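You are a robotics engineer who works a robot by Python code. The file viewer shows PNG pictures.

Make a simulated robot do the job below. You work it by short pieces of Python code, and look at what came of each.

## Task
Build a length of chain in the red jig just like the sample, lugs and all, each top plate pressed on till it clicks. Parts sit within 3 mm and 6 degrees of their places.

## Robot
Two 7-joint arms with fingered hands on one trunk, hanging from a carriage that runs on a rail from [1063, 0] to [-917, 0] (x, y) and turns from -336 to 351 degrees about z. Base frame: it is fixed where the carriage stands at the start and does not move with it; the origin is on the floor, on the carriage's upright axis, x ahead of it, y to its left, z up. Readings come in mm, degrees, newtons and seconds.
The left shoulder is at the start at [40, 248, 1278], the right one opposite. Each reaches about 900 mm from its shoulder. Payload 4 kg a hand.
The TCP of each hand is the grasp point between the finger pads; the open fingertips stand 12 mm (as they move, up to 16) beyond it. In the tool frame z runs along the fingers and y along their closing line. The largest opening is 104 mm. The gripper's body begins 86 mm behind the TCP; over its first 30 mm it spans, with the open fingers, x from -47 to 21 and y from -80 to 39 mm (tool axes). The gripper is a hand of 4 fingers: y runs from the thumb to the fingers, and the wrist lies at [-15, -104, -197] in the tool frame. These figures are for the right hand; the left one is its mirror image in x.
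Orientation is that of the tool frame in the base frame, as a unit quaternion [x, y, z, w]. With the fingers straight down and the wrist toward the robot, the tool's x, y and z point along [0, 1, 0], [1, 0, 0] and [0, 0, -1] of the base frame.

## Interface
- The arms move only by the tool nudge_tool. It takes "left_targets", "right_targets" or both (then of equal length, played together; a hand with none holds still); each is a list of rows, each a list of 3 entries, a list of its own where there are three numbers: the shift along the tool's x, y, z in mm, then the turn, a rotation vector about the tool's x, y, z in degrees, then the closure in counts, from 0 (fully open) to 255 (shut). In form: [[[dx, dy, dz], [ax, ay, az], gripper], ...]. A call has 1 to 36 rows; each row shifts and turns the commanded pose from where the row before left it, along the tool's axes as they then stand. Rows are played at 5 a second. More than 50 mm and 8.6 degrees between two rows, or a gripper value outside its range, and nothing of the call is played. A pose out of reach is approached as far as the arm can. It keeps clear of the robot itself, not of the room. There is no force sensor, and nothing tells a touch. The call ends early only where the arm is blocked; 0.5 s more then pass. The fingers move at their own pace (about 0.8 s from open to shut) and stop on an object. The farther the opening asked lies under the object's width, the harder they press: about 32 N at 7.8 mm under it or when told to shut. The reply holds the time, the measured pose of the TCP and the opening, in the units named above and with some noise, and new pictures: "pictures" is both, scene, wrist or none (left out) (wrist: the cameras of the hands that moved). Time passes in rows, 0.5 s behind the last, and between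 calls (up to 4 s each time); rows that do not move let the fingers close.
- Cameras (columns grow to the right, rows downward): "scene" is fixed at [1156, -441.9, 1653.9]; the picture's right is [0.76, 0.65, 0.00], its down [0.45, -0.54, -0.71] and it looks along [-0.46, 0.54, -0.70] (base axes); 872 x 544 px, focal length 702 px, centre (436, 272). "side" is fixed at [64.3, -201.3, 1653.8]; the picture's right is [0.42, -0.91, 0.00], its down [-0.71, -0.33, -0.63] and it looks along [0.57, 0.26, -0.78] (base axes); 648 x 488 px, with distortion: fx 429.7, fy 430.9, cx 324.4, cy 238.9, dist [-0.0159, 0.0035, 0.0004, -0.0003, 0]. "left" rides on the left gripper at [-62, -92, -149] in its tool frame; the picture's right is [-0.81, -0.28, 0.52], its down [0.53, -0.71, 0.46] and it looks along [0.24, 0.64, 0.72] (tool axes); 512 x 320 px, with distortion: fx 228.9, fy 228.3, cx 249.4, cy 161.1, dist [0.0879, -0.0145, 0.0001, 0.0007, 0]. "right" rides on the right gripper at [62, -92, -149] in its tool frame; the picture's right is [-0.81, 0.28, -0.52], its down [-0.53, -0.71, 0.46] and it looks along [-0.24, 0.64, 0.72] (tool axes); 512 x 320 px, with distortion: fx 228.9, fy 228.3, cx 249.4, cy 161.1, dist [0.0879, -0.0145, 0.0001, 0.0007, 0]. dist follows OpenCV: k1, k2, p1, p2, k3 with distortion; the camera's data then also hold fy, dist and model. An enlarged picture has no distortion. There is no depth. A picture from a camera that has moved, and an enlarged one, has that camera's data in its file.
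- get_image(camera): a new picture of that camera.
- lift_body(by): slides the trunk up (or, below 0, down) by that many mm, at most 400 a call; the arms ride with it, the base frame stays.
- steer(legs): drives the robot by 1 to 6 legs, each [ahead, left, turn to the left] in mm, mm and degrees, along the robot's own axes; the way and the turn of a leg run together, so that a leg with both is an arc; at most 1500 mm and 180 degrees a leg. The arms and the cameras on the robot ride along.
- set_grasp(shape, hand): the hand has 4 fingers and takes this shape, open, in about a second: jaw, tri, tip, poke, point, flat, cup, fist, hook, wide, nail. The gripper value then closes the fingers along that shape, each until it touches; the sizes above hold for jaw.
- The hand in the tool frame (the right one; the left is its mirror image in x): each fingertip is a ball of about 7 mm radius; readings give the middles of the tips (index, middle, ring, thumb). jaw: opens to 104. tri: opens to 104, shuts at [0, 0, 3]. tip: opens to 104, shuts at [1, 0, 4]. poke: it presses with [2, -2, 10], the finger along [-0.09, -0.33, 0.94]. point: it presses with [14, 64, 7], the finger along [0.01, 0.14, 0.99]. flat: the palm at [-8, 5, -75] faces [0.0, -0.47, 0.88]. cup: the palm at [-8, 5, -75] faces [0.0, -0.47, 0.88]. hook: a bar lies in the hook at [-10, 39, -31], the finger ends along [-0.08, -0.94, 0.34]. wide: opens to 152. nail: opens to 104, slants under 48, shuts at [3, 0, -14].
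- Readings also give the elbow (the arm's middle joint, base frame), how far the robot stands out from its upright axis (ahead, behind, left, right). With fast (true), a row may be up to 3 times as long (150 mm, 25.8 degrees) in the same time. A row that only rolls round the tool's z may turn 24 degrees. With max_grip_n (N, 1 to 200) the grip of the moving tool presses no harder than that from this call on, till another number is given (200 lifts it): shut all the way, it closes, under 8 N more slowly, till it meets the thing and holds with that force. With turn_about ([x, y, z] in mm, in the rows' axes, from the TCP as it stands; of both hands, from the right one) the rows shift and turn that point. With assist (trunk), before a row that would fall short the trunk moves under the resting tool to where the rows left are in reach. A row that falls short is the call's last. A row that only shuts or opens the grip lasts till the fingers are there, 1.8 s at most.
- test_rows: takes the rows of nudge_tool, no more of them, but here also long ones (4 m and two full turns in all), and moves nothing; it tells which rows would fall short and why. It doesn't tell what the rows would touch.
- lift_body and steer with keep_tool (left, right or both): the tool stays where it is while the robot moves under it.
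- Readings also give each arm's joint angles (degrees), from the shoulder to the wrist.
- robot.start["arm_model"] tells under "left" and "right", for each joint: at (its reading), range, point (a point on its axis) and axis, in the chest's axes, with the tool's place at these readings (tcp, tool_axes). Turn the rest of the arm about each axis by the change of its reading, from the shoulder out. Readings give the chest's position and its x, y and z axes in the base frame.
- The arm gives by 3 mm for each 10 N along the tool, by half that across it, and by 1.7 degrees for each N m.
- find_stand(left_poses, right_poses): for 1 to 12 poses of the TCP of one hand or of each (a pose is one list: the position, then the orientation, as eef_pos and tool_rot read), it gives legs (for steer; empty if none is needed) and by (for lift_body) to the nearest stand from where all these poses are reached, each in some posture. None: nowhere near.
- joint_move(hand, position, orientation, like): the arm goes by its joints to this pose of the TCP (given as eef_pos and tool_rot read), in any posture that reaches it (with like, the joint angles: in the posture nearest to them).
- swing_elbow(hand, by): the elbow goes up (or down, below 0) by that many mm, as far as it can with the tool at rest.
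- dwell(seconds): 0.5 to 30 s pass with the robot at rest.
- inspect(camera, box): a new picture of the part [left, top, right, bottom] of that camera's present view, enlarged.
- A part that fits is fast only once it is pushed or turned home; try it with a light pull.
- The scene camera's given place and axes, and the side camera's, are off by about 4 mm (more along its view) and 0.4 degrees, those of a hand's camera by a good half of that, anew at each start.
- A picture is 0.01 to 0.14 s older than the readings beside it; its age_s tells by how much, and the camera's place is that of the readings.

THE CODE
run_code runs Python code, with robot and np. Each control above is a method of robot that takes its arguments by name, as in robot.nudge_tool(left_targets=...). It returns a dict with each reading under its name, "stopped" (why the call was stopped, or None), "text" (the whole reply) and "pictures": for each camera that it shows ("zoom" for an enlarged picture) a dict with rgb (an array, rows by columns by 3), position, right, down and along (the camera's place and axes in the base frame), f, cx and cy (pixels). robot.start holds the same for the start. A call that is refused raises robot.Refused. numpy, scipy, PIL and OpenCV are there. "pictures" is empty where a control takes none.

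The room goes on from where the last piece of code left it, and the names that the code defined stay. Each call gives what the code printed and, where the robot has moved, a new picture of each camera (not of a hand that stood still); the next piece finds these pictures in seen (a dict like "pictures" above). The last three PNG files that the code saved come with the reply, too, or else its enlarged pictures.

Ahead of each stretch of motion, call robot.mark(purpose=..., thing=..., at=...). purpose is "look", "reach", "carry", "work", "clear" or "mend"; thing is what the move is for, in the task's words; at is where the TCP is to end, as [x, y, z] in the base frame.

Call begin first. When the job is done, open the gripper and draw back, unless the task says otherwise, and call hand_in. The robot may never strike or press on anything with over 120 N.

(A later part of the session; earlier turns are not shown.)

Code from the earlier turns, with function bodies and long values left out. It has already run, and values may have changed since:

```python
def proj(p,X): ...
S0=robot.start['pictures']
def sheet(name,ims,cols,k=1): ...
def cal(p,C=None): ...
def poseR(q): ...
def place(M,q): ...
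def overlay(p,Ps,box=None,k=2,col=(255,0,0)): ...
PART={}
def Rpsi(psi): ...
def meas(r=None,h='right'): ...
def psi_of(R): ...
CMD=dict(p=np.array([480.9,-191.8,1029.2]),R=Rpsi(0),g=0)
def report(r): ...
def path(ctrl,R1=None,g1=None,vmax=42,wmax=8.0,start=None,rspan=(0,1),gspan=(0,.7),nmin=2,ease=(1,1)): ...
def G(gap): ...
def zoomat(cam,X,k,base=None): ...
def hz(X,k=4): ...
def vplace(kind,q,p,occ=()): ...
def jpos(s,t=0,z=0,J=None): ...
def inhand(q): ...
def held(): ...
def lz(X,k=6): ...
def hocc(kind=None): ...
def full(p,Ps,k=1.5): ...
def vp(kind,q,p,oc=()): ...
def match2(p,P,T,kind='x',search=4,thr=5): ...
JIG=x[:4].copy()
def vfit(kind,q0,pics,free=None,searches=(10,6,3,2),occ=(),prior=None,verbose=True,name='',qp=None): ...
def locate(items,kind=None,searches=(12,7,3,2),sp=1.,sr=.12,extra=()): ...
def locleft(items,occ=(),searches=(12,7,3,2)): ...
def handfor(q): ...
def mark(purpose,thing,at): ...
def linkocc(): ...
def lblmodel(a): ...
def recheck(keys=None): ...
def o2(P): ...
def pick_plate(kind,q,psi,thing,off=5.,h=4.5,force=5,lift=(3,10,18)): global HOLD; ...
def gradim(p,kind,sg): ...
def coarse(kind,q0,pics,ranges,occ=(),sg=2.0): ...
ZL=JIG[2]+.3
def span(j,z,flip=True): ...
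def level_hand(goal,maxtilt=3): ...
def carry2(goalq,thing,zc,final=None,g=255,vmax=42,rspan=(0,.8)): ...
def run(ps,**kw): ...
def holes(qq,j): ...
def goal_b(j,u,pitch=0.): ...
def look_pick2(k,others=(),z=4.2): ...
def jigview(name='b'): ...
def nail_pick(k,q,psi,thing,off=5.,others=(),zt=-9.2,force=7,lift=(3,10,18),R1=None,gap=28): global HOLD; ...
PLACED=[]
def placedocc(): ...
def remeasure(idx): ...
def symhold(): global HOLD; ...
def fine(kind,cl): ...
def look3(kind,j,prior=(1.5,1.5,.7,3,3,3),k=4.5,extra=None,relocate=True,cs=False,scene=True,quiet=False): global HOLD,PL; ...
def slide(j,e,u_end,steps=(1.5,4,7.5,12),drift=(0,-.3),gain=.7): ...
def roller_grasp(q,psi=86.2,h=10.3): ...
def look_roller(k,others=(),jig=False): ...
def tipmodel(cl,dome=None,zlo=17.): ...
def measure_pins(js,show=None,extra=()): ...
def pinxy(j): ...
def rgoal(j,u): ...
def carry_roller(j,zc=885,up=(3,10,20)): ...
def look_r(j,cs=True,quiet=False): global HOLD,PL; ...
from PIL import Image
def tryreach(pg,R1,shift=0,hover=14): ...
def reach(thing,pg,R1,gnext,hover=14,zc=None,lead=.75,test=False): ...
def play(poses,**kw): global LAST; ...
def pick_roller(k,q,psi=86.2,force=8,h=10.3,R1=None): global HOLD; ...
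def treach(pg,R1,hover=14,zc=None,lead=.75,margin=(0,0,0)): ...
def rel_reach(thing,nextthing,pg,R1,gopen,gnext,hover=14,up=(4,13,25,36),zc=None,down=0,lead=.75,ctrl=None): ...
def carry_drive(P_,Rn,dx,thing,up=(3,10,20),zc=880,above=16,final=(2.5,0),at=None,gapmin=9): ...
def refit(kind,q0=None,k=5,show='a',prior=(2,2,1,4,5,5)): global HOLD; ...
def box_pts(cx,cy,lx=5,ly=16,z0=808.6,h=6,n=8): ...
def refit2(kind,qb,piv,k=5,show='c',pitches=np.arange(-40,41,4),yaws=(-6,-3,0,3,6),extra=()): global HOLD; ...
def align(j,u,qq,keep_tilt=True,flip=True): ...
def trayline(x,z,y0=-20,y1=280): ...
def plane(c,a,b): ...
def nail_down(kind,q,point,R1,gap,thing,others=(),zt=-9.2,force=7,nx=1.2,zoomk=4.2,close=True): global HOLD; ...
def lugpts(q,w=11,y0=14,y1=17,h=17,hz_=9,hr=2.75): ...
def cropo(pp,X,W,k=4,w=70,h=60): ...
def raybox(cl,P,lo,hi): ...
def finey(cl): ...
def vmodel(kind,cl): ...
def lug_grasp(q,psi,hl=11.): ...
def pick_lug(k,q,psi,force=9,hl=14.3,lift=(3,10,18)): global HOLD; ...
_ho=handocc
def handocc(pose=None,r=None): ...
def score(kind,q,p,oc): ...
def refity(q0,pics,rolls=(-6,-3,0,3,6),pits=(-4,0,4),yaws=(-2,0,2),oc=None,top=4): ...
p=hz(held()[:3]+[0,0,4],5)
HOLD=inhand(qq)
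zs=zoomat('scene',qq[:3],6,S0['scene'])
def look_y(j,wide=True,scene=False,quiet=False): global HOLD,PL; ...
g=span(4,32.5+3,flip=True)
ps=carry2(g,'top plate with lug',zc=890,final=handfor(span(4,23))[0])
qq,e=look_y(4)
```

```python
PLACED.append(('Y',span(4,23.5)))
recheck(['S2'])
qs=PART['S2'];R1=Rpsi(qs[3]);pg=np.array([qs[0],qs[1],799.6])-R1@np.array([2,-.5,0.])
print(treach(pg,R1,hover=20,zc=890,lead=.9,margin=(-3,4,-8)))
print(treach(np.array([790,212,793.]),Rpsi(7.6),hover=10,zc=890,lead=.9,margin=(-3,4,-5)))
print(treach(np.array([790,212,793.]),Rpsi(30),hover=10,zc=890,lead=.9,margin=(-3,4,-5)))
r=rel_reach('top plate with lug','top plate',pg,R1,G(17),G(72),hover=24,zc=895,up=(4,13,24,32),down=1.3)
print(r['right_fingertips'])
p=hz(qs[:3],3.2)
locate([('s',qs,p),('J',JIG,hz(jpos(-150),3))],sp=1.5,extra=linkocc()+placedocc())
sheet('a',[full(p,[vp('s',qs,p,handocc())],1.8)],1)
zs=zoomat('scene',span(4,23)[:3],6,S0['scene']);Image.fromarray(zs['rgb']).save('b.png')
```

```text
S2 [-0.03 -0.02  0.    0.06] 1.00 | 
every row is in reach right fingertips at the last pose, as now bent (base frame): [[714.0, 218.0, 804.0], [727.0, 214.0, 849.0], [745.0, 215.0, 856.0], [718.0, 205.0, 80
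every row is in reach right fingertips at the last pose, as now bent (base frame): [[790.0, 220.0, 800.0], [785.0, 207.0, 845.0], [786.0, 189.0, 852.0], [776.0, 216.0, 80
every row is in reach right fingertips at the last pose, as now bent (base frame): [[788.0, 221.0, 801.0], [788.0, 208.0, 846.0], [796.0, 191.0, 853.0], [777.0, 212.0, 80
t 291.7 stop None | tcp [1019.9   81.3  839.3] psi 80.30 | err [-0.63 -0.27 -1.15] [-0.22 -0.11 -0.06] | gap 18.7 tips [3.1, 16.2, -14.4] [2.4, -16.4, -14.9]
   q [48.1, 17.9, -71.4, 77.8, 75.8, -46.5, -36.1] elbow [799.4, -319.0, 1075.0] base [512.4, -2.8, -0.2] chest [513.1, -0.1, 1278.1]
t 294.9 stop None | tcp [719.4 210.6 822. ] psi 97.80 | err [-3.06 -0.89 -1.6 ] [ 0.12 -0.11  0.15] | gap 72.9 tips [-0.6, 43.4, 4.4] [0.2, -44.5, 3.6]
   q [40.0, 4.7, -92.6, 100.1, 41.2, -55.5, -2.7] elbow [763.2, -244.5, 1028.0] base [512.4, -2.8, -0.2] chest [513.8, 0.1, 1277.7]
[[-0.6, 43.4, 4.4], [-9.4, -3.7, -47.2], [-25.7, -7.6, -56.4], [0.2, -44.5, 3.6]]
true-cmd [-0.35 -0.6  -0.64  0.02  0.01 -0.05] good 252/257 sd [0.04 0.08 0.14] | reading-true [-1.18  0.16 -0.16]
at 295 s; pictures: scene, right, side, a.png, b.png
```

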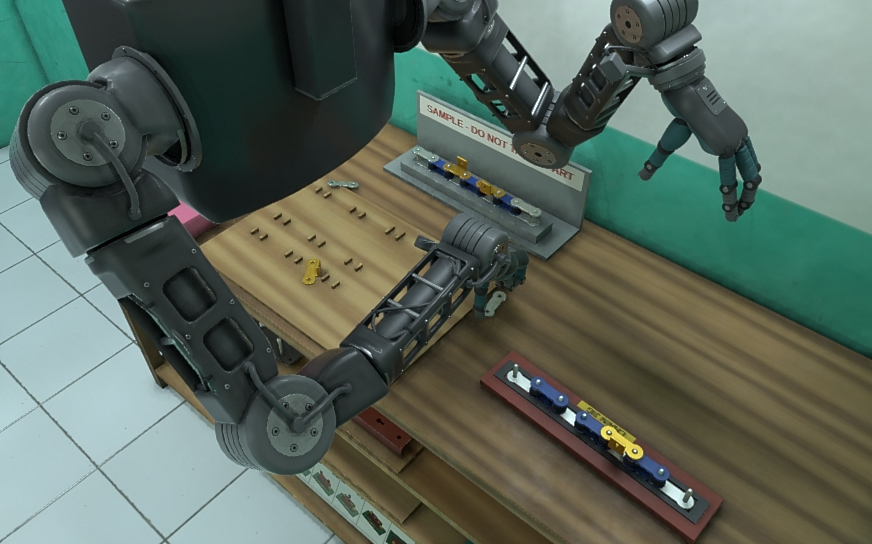

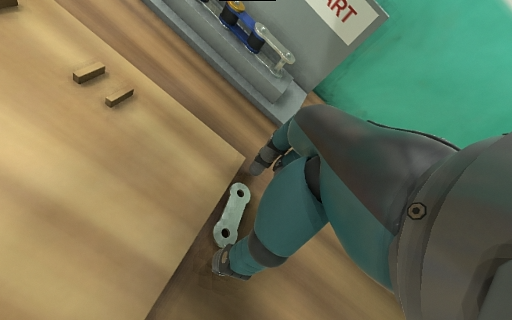

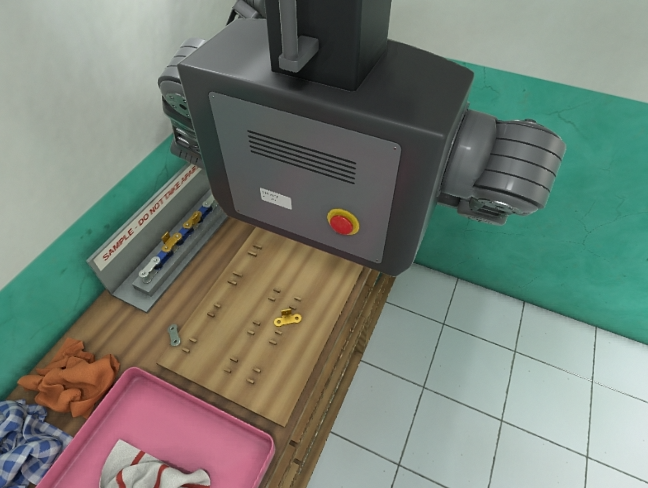

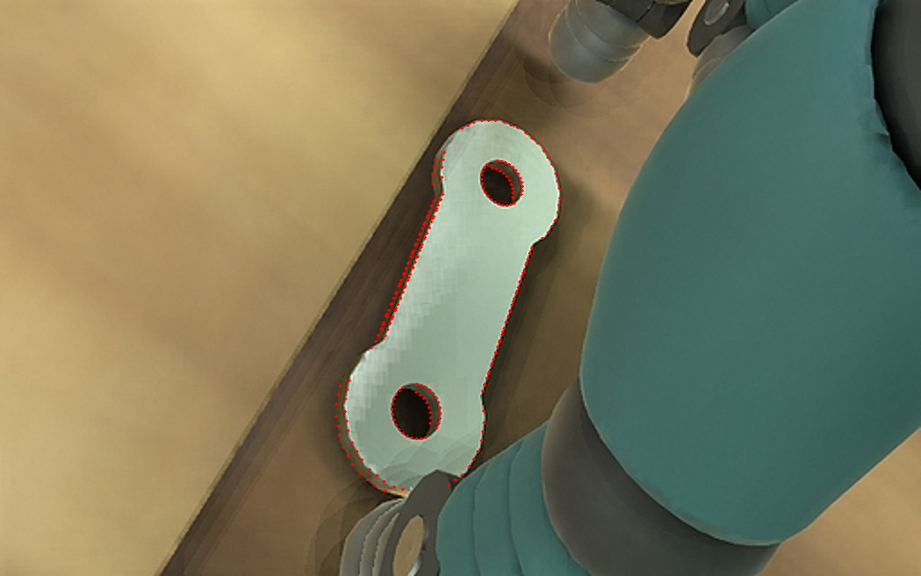

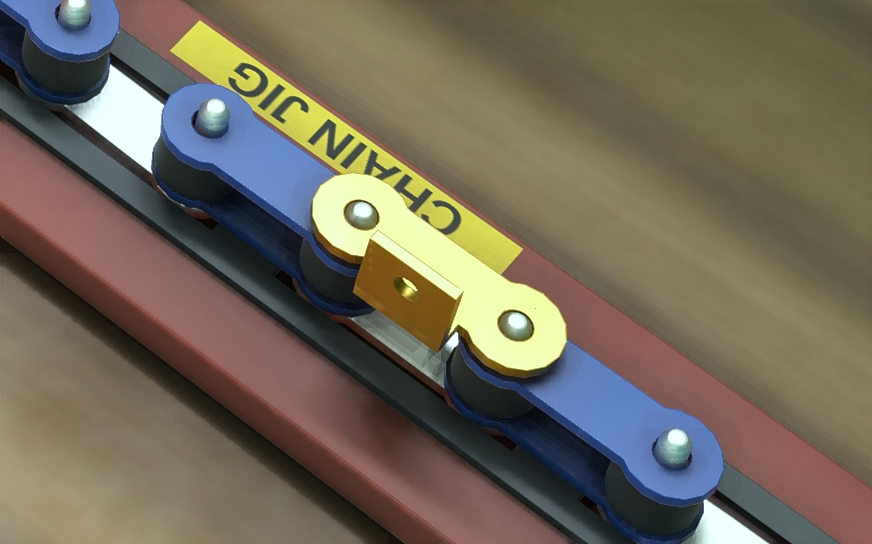

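```python
q=vfit('s',qs,[p],free=[0,1,2,3],occ=handocc(),searches=(4,2),prior=[3,3,.3,3]);print(q-qs)
for x_,psi in((770,7.6),(780,7.6),(775,25),(775,35)): print(x_,psi,treach(np.array([x_,212,793.]),Rpsi(psi),hover=10,zc=830,margin=(-3,4,-5))[:90])
R1=Rpsi(q[3]);pg=np.array([q[0],q[1],811.1])-R1@np.array([-.1,-.5,0.]);d=CMD['p']-pg;print(d)
mark('reach','top plate',pg)
r=run([(pg+d*[a,a,b]+[0,0,.4],R1,G(72)) for a,b in((.3,.75),(0,.4),(0,.1),(0,0))])
p=hz(qs[:3],3.2);locate([('s',qs,p),('J',JIG,hz(jpos(-150),3))],sp=1.5,extra=linkocc()+placedocc());print(CMD['p']-pg)
zs=zoomat('scene',qs[:3]+[0,0,10],6,S0['scene'])
sheet('a',[full(p,[vp('s',qs,p,handocc())],1.7),full(zs,[vp('s',qs,zs,handocc())],1)],2)
```

```text
s [720.54 210.7  802.74  97.79] good ['254/258'] sd [0.03 0.06 0.11 0.06]
[-0.01 -0.03  0.04  0.15]
770 7.6 every row is in reach right fingertips at the last pose, as now bent (base frame): [[811.0
780 7.6 every row is in reach right fingertips at the last pose, as now bent (base frame): [[821.0
775 25 every row is in reach right fingertips at the last pose, as now bent (base frame): [[812.0
775 35 every row is in reach right fingertips at the last pose, as now bent (base frame): [[808.0
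[ 0.21 -0.74 11.06]
t 295.9 stop None | tcp [721.  210.6 812.2] psi 97.68 | err [ 0.63 -0.58  0.7 ] [ 0.13 -0.22 -0.11] | gap 72.8 tips [-0.6, 43.4, 4.4] [0.2, -44.5, 3.6]
   q [39.5, 4.5, -93.0, 98.6, 41.0, -54.3, -3.4] elbow [759.1, -243.3, 1027.1] base [512.4, -2.8, -0.2] chest [513.7, -0.0, 1277.6]
true-cmd [ 0.62 -0.11  0.83  0.03  0.01 -0.06] good 235/240 sd [0.04 0.08 0.13] | reading-true [ 0.   -0.48 -0.13]
[ 0.62 -0.11  1.23]
at 296 s; pictures: scene, right, side, a.png
```

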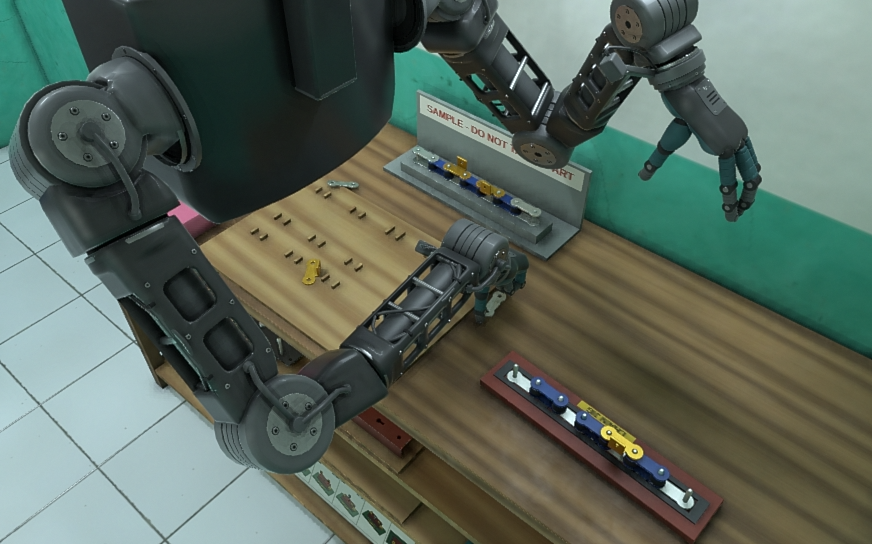

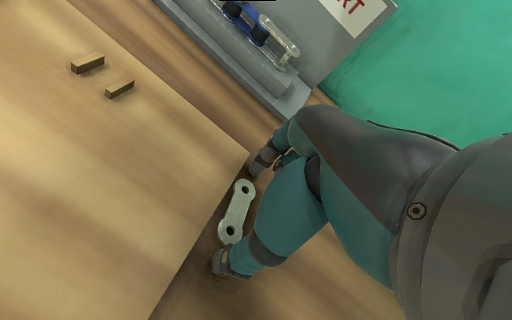

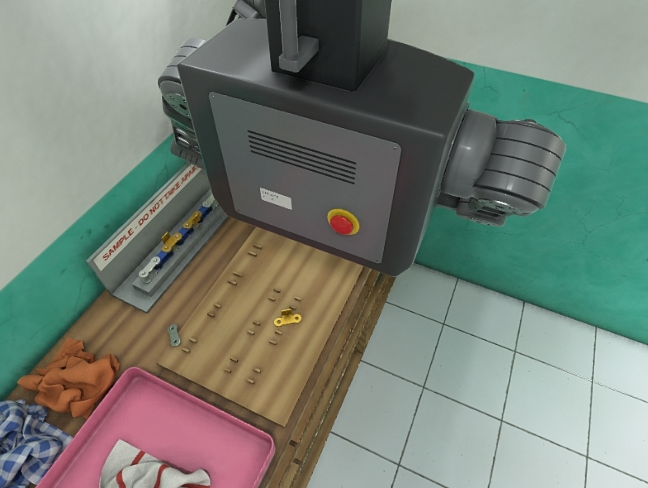

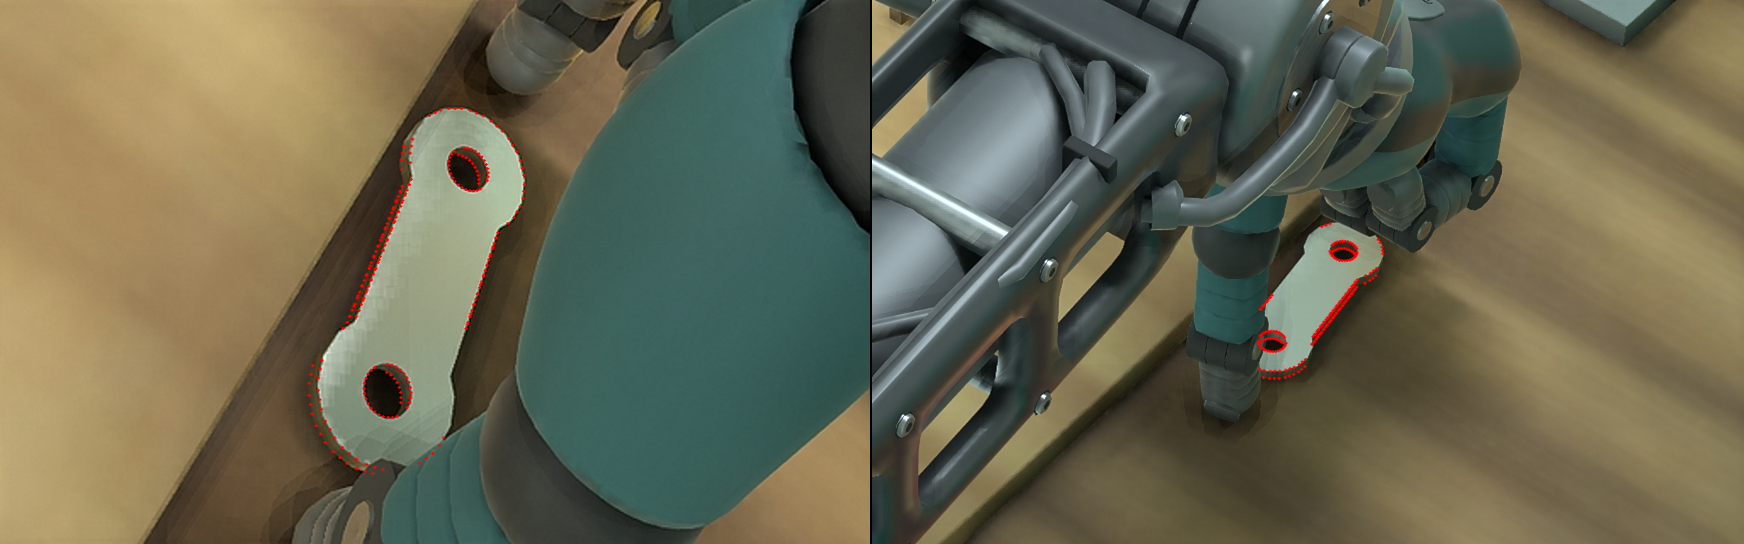

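```python
P1=CMD['p']+[-.3,0,-1.2];CMD['R']=R1
r=play([(P1,R1,G(68)),(P1,R1,G(53))],max_grip_n=5)
p=hz(qs[:3],3.2);q1=coarse('s',np.r_[qs,0,0],[p],{0:(3,.4),1:(3,.4),3:(6,2)},handocc())
qq=vfit('s',q1,[p],occ=handocc(),searches=(5,3,2),prior=[3,3,.4,3,1,1]);HOLD=inhand(qq);print(HOLD[0])
zs=zoomat('scene',qs[:3]+[0,0,10],6,S0['scene'])
sheet('a',[full(p,[vp('s',qq,p,handocc())],1.7),full(zs,[vp('s',qq,zs,handocc())],1)],2)
```

```text
t 297.1 stop None | tcp [721.4 210.6 810.4] psi 97.68 | err [ 0.7  -0.48 -0.73] [ 0.13 -0.22 -0.11] | gap 55.8 tips [1.4, 30.0, -9.1] [-0.3, -32.8, -8.0]
   q [39.4, 4.5, -93.0, 98.4, 41.0, -54.1, -3.5] elbow [763.1, -242.1, 1023.4] base [512.4, -2.8, -0.2] chest [513.8, -0.0, 1277.6]
s [719.81 210.9  802.86  98.06  -0.6   -0.14] good ['214/215'] sd [0.06 0.12 0.2  0.09 0.28 0.15]
[ 0.9  -0.05  8.28]
at 297 s; pictures: scene, right, side, a.png
```

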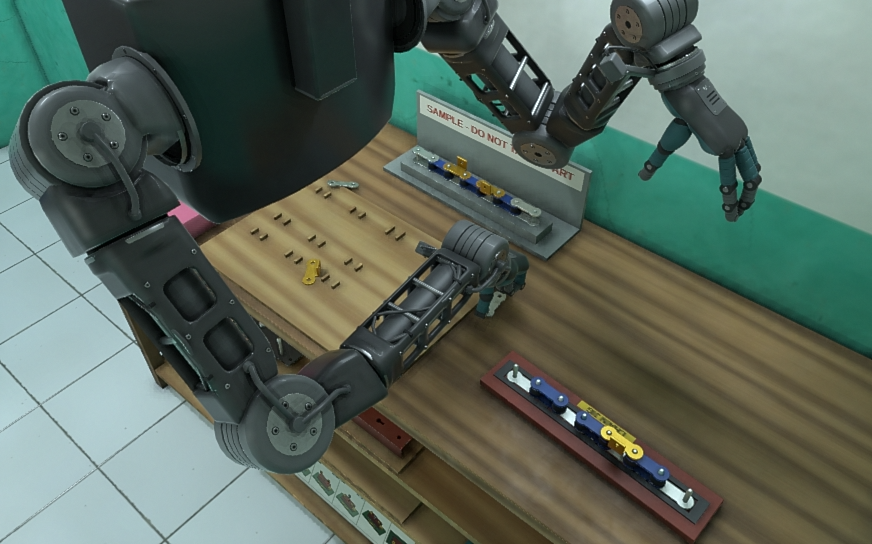

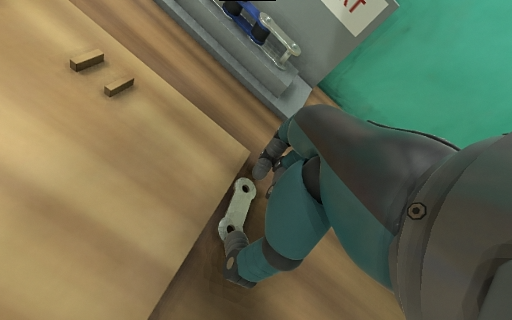

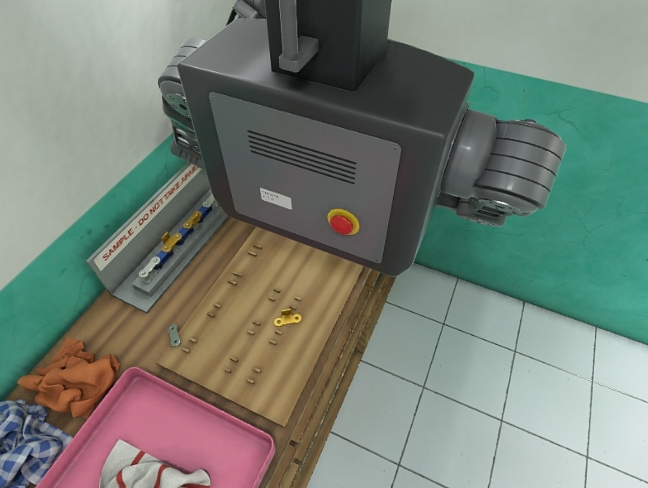

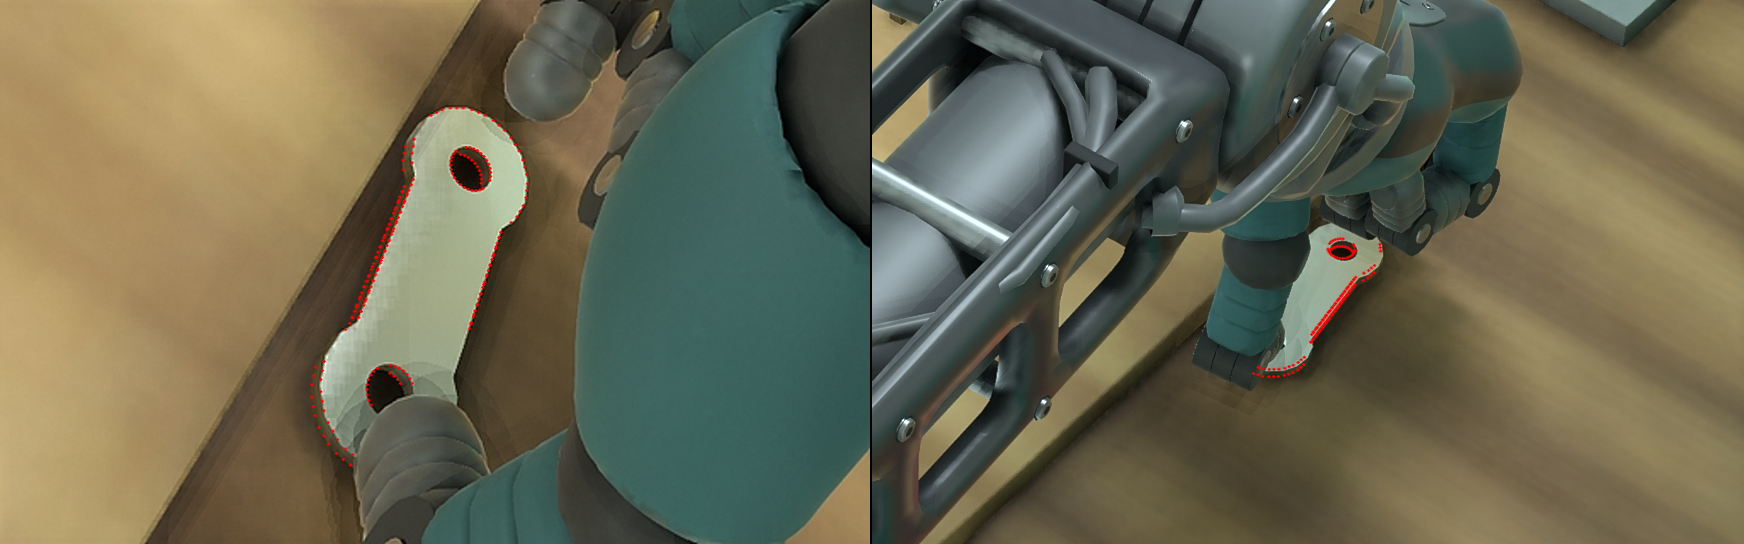

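```python
mark('mend','top plate',CMD['p'])
r=robot.set_grasp(shape='tip',hand='right');LAST=r;CMD['g']=0;report(r)
P1=CMD['p'].copy()
r=play([(P1,R1,G(52))],max_grip_n=5)
p=hz(qs[:3],3.2);q1=coarse('s',np.r_[qs,0,0],[p],{0:(3,.4),1:(3,.4),3:(6,2)},handocc())
qq=vfit('s',q1,[p],occ=handocc(),searches=(5,3,2),prior=[3,3,.4,3,1,1]);HOLD=inhand(qq);print(HOLD[0])
zs=zoomat('scene',qs[:3]+[0,0,10],6,S0['scene'])
sheet('a',[full(p,[vp('s',qq,p,handocc())],1.7),full(zs,[vp('s',qq,zs,handocc())],1)],2)
```

```text
t 298.0 stop None | tcp [721.5 210.6 810.4] psi 97.68 | err [ 0.8  -0.48 -0.73] [ 0.13 -0.22 -0.11] | gap 95.0 tips [0.2, 54.6, 3.4] [0.4, -57.1, 2.2]
   q [39.4, 4.5, -93.0, 98.4, 41.0, -54.1, -3.5] elbow [763.1, -242.1, 1023.4] base [512.4, -2.8, -0.2] chest [513.8, -0.1, 1277.6]
t 298.9 stop None | tcp [720.4 211.7 812.1] psi 97.57 | err [-0.3   0.62  0.97] [ 0.36 -0.21 -0.22] | gap 63.1 tips [0.0, 38.7, 4.1] [0.2, -37.9, 3.2]
   q [39.4, 4.6, -92.9, 98.6, 41.1, -54.0, -3.5] elbow [756.8, -242.9, 1025.3] base [512.4, -2.8, -0.2] chest [513.9, -0.1, 1277.7]
s [719.46 210.09 802.43  97.88  -0.1    0.57] good ['236/242'] sd [0.06 0.12 0.19 0.08 0.26 0.15]
[ 1.36 -0.81  8.7 ]
at 299 s; pictures: scene, right, side, a.png
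```

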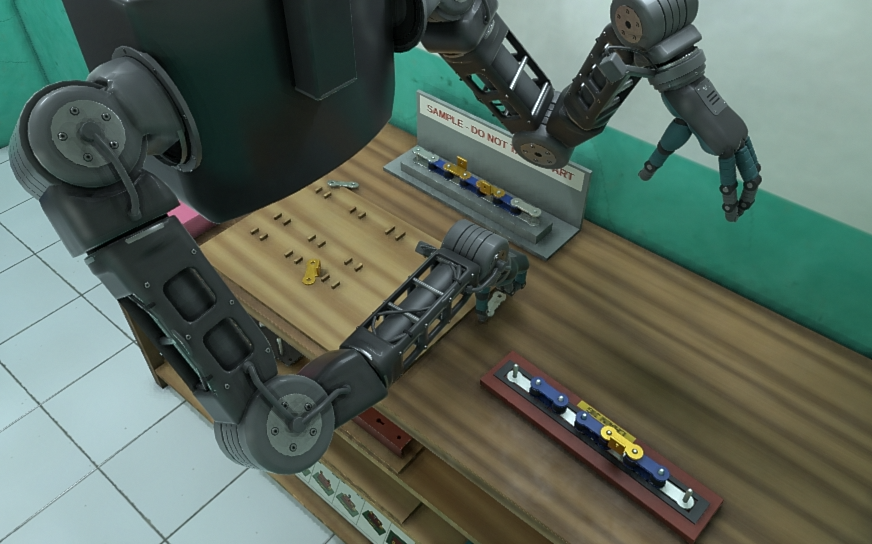

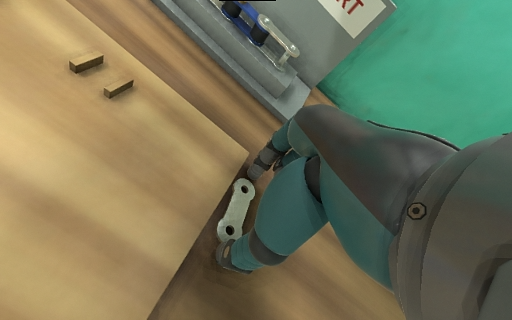

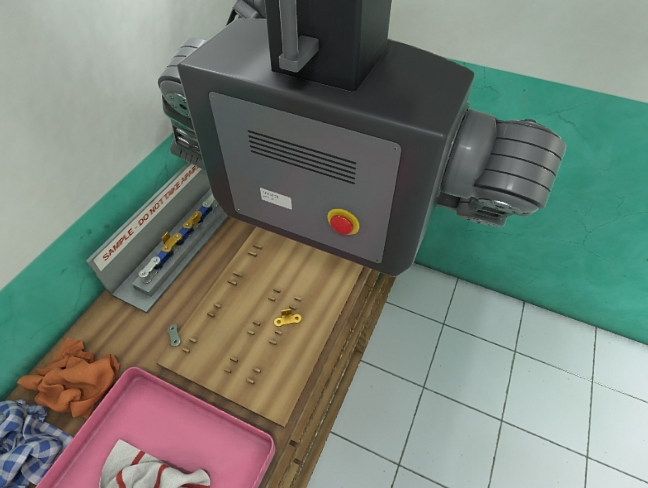

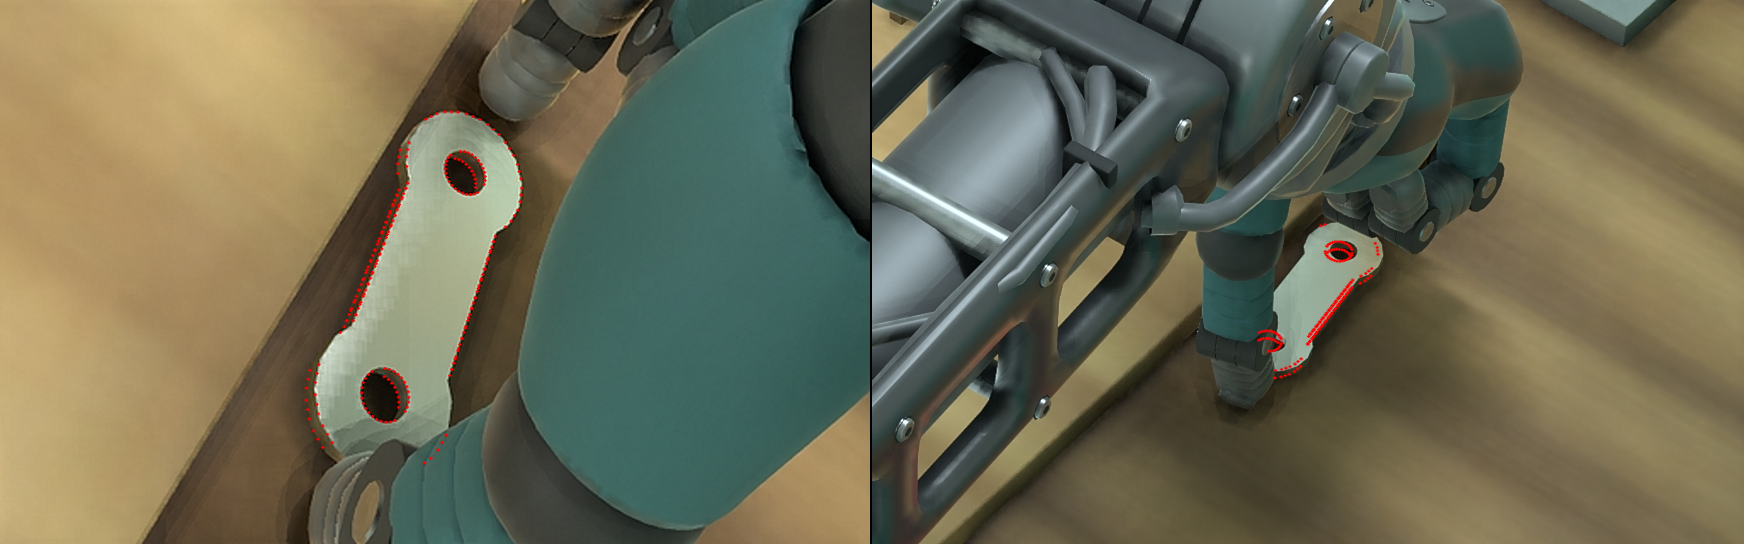

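```python
g_=robot.get_image(camera='right');print(g_['text'][:700])
p=hz(qs[:3],3.2);qq=vfit('s',qq,[p],occ=handocc(),searches=(5,3,2),prior=[3,3,.4,3,1,1]);HOLD=inhand(qq);print(HOLD[0])
zs=zoomat('scene',qs[:3]+[0,0,10],6,S0['scene'])
sheet('a',[full(p,[vp('s',qq,p,handocc())],1.7),full(zs,[vp('s',qq,zs,handocc())],1)],2)
```

```text
taken
s [719.5  210.18 802.28  97.9   -0.22   0.5 ] good ['235/242'] sd [0.06 0.12 0.19 0.08 0.26 0.15]
[ 1.3  -0.73  8.86]
at 299 s; pictures: a.png
```

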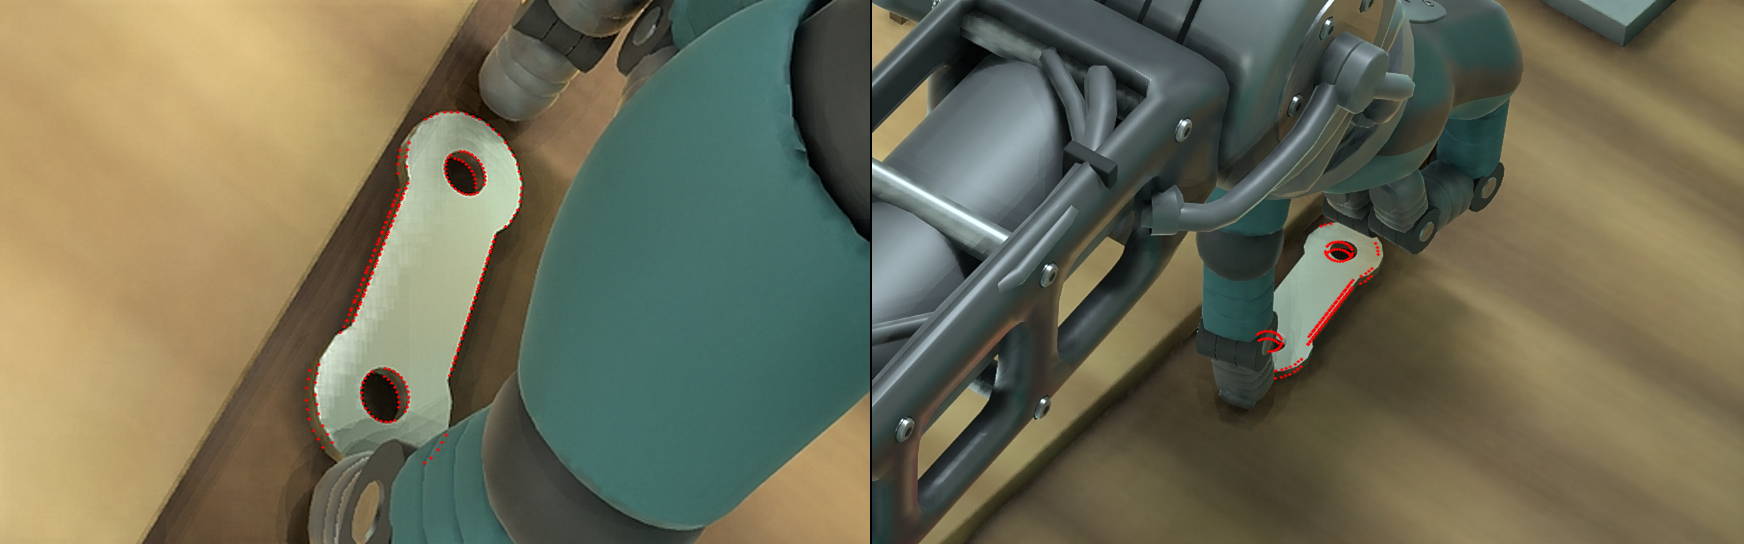

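```python
P1=CMD['p']+[0,0,.7]
r=play([(P1,R1,G(46)),(P1,R1,G(46)),(P1,R1,G(46))],max_grip_n=7)
p=hz(qs[:3],3.2);qq=vfit('s',qq,[p],occ=handocc(),searches=(8,5,3,2),prior=[3,3,.6,3,1,1]);HOLD=inhand(qq);print(HOLD[0])
zs=zoomat('scene',qs[:3]+[0,0,10],6,S0['scene'])
sheet('a',[full(p,[vp('s',qq,p,handocc())],1.7),full(zs,[vp('s',qq,zs,handocc())],1)],2)
```

```text
t 300.0 stop None | tcp [721.3 211.4 813.5] psi 97.57 | err [0.6  0.32 1.67] [ 0.24 -0.21 -0.22] | gap 42.3 tips [0.3, 28.7, 4.0] [-0.8, -28.8, 3.0]
   q [39.6, 4.4, -92.9, 98.7, 41.2, -54.3, -3.4] elbow [757.6, -243.7, 1027.3] base [512.4, -2.8, -0.2] chest [513.9, -0.0, 1277.7]
s [718.77 209.6  801.64  97.76   0.11   0.61] good ['194/201'] sd [0.07 0.15 0.26 0.1  0.3  0.2 ]
[ 2.11 -1.2  10.19]
at 300 s; pictures: scene, right, side, a.png
```

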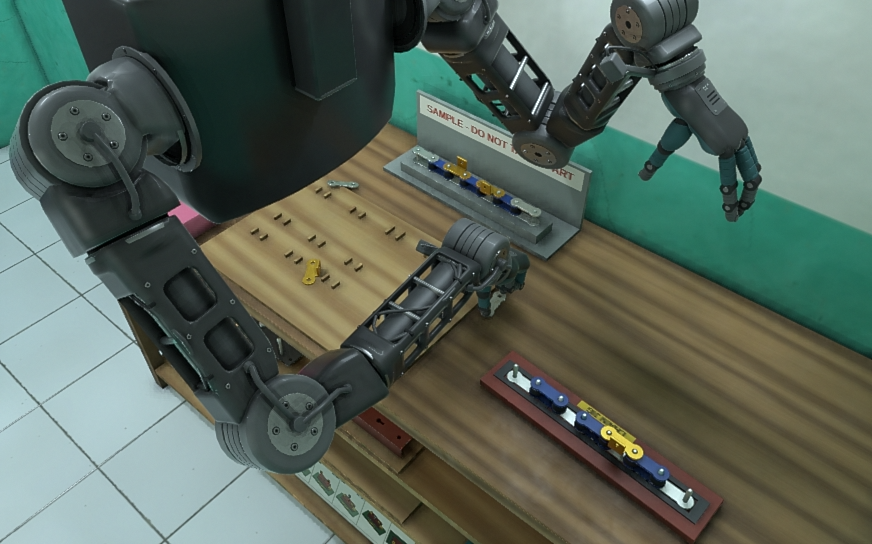

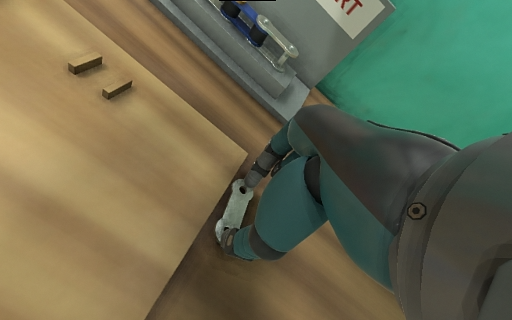

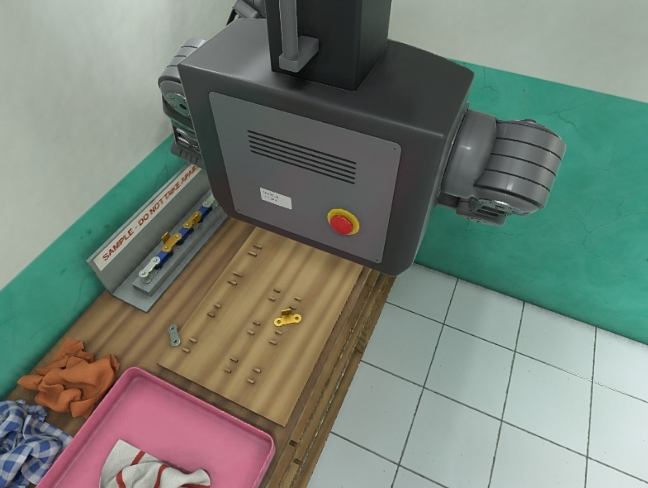

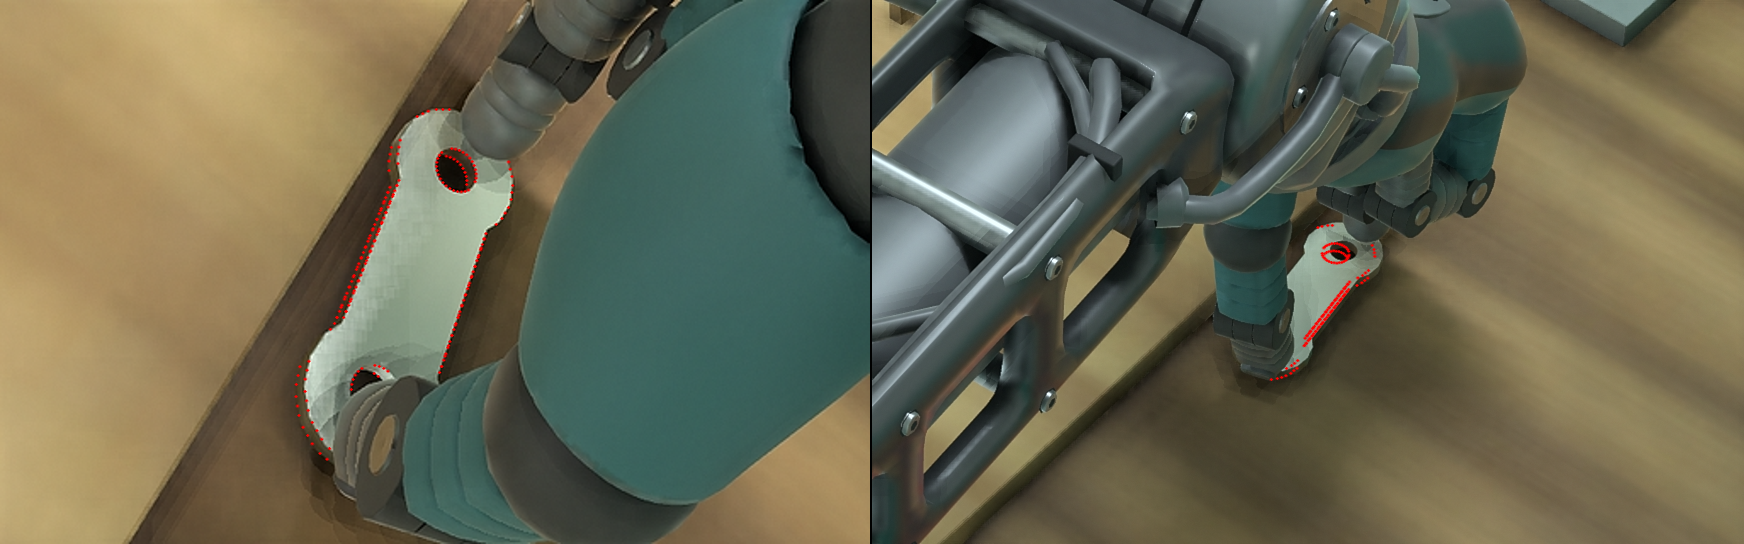

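```python
P1=CMD['p'].copy();mark('work','top plate',P1+[52,2,0])
r=play([(P1+[x,x*.04,-.4],R1,G(46)) for x in(2,7,15)])
zs=zoomat('scene',qs[:3]+[15,0,10],6,S0['scene'])
p=hz(held()[:3],3.2);h0=HOLD[0].copy();q1=coarse('s',held(),[p],{0:(6,.5),1:(3,.5),3:(8,2)},handocc())
qq=vfit('s',q1,[p],occ=handocc(),searches=(5,3,2),prior=[3,3,.6,3,1,1]);HOLD=inhand(qq);print('slip',HOLD[0]-h0)
sheet('a',[full(p,[vp('s',qq,p,handocc())],1.7),full(zs,[vp('s',qq,zs,handocc())],1)],2)
```

```text
t 301.1 stop None | tcp [735.  213.  811.7] psi 97.57 | err [-0.7   1.32  0.27] [ 0.24 -0.1  -0.22] | gap 44.2 tips [-0.2, 30.0, 4.1] [1.4, -29.7, 3.0]
   q [40.5, 4.3, -92.0, 97.0, 43.4, -53.7, -5.3] elbow [762.7, -241.8, 1031.0] base [512.4, -2.8, -0.2] chest [513.7, 0.1, 1277.6]
s [732.83 210.8  801.14  96.23  -0.15   0.63] good ['188/191'] sd [0.07 0.16 0.26 0.1  0.31 0.2 ]
slip [0.85 0.72 0.1 ]
at 301 s; pictures: scene, right, side, a.png
```

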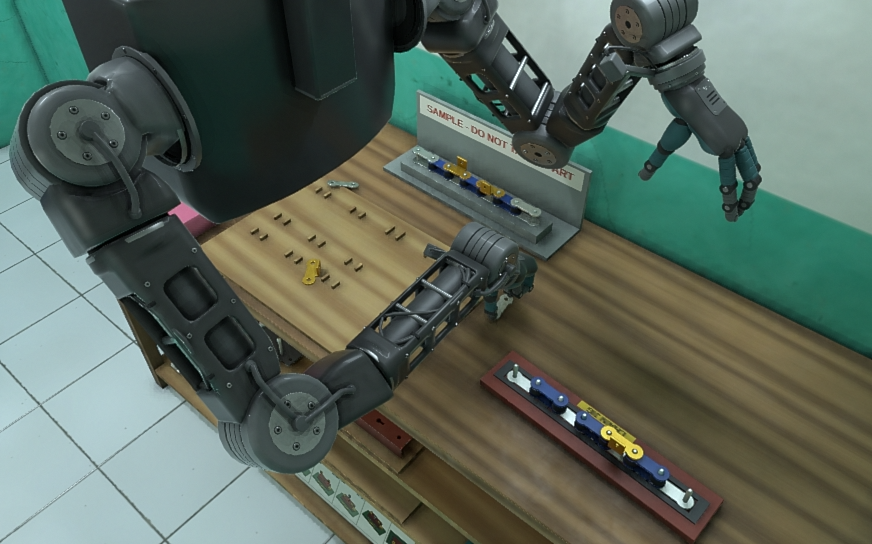

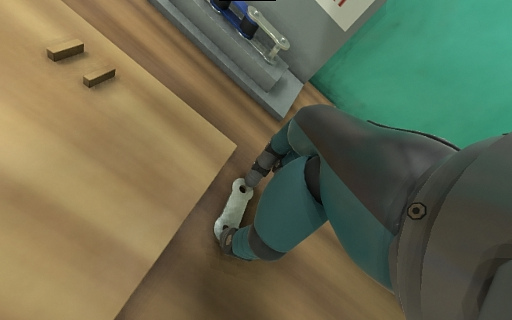

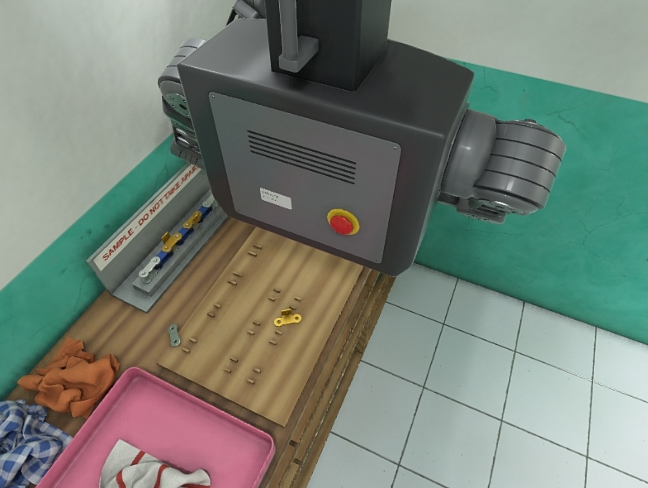

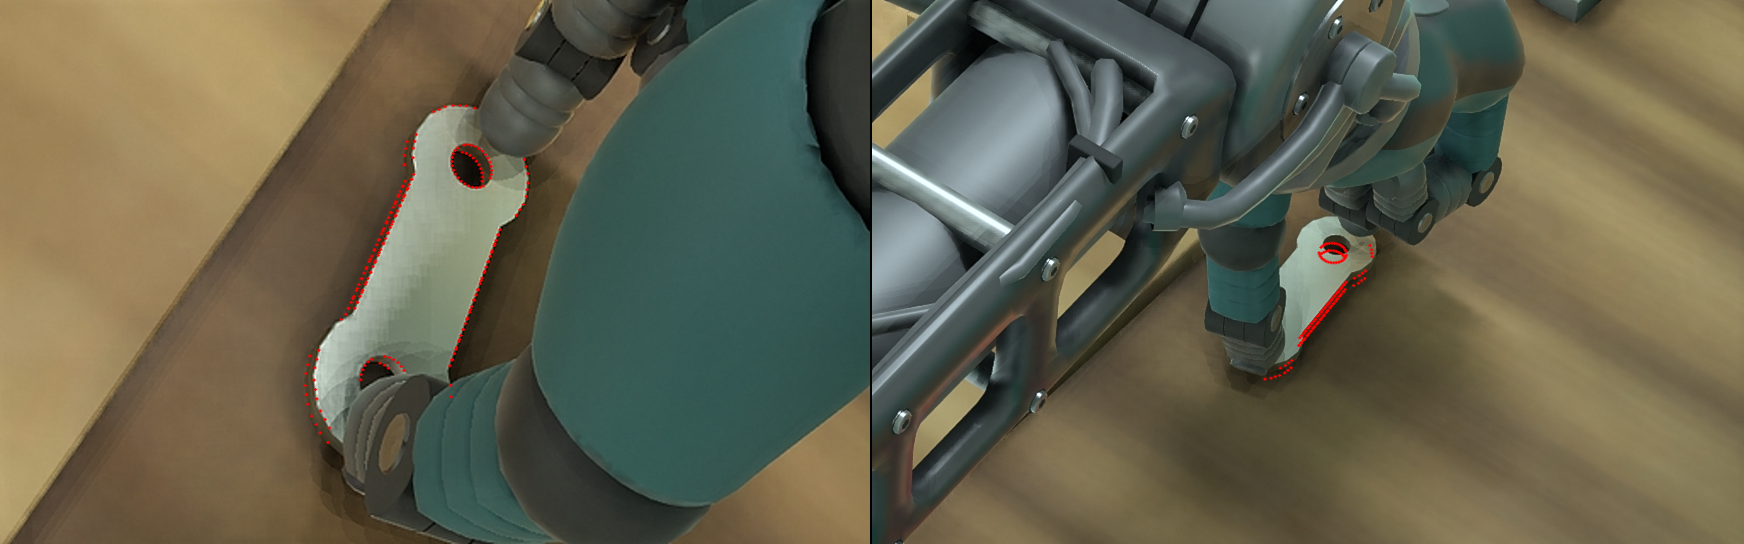

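```python
P1=CMD['p'].copy();R2=Rpsi(psi_of(CMD['R'])+16)
ps=path([P1+[40,0,0]],R2,G(46),vmax=10,wmax=5)
ps+=[(ps[-1][0]+[0,0,z],R2,G(46)) for z in(2.5,8,15)]
r=run(ps)
mark('reach','top plate',ps[-4][0]-[0,0,18])
r=robot.set_grasp(shape='nail',hand='right');LAST=r;CMD['g']=0;report(r)
CMD['p']=meas()[0]
q0=np.r_[ps[-4][0][:2]+[-2,-1],802.6,112.2,0,0]
zs=zoomat('scene',q0[:3],6,S0['scene']);p=hz(q0[:3],3.2)
locate([('J',JIG,hz(jpos(-150),3))],sp=1.,extra=linkocc()+placedocc())
p=hz(q0[:3],3.2);q1=coarse('s',q0,[p],{0:(6,.5),1:(5,.5),3:(8,2)},handocc())
q=vfit('s',q1[:4],[p],free=[0,1,3],occ=handocc(),searches=(5,3,2));PART['S2']=np.r_[q[:2],802.6,q[3]]
sheet('a',[full(p,[vp('s',q,p,handocc())],1.7),full(zs,[vp('s',q,zs,handocc())],1)],2)
```

```text
t 303.5 stop None | tcp [776.7 213.5 827.1] psi 113.90 | err [1.   1.82 0.67] [-0.2  -0.16  0.11] | gap 43.8 tips [-0.2, 30.0, 4.1] [-0.1, -27.5, 2.5]
   q [48.7, 1.3, -91.1, 88.0, 67.3, -54.4, -32.1] elbow [798.4, -223.0, 1061.2] base [512.4, -2.8, -0.2] chest [512.5, 0.1, 1278.3]
t 304.4 stop None | tcp [776.5 213.6 827.1] psi 113.90 | err [0.8  1.92 0.67] [-0.09 -0.14  0.11] | gap 96.2 tips [-0.7, 56.3, 2.9] [-0.3, -59.4, 0.9]
   q [48.7, 1.3, -91.1, 88.0, 67.3, -54.4, -32.1] elbow [798.4, -223.0, 1061.2] base [512.4, -2.8, -0.2] chest [512.6, 0.1, 1278.3]
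true-cmd [0. 0. 0. 0. 0. 0.] good 0/0 sd [0.3 0.3 0.3] | reading-true [0. 0. 0.]
s [773.56 212.5  802.6  115.29] good ['238/243'] sd [0.02 0.03 0.06]
at 304 s; pictures: scene, right, side, a.png
```

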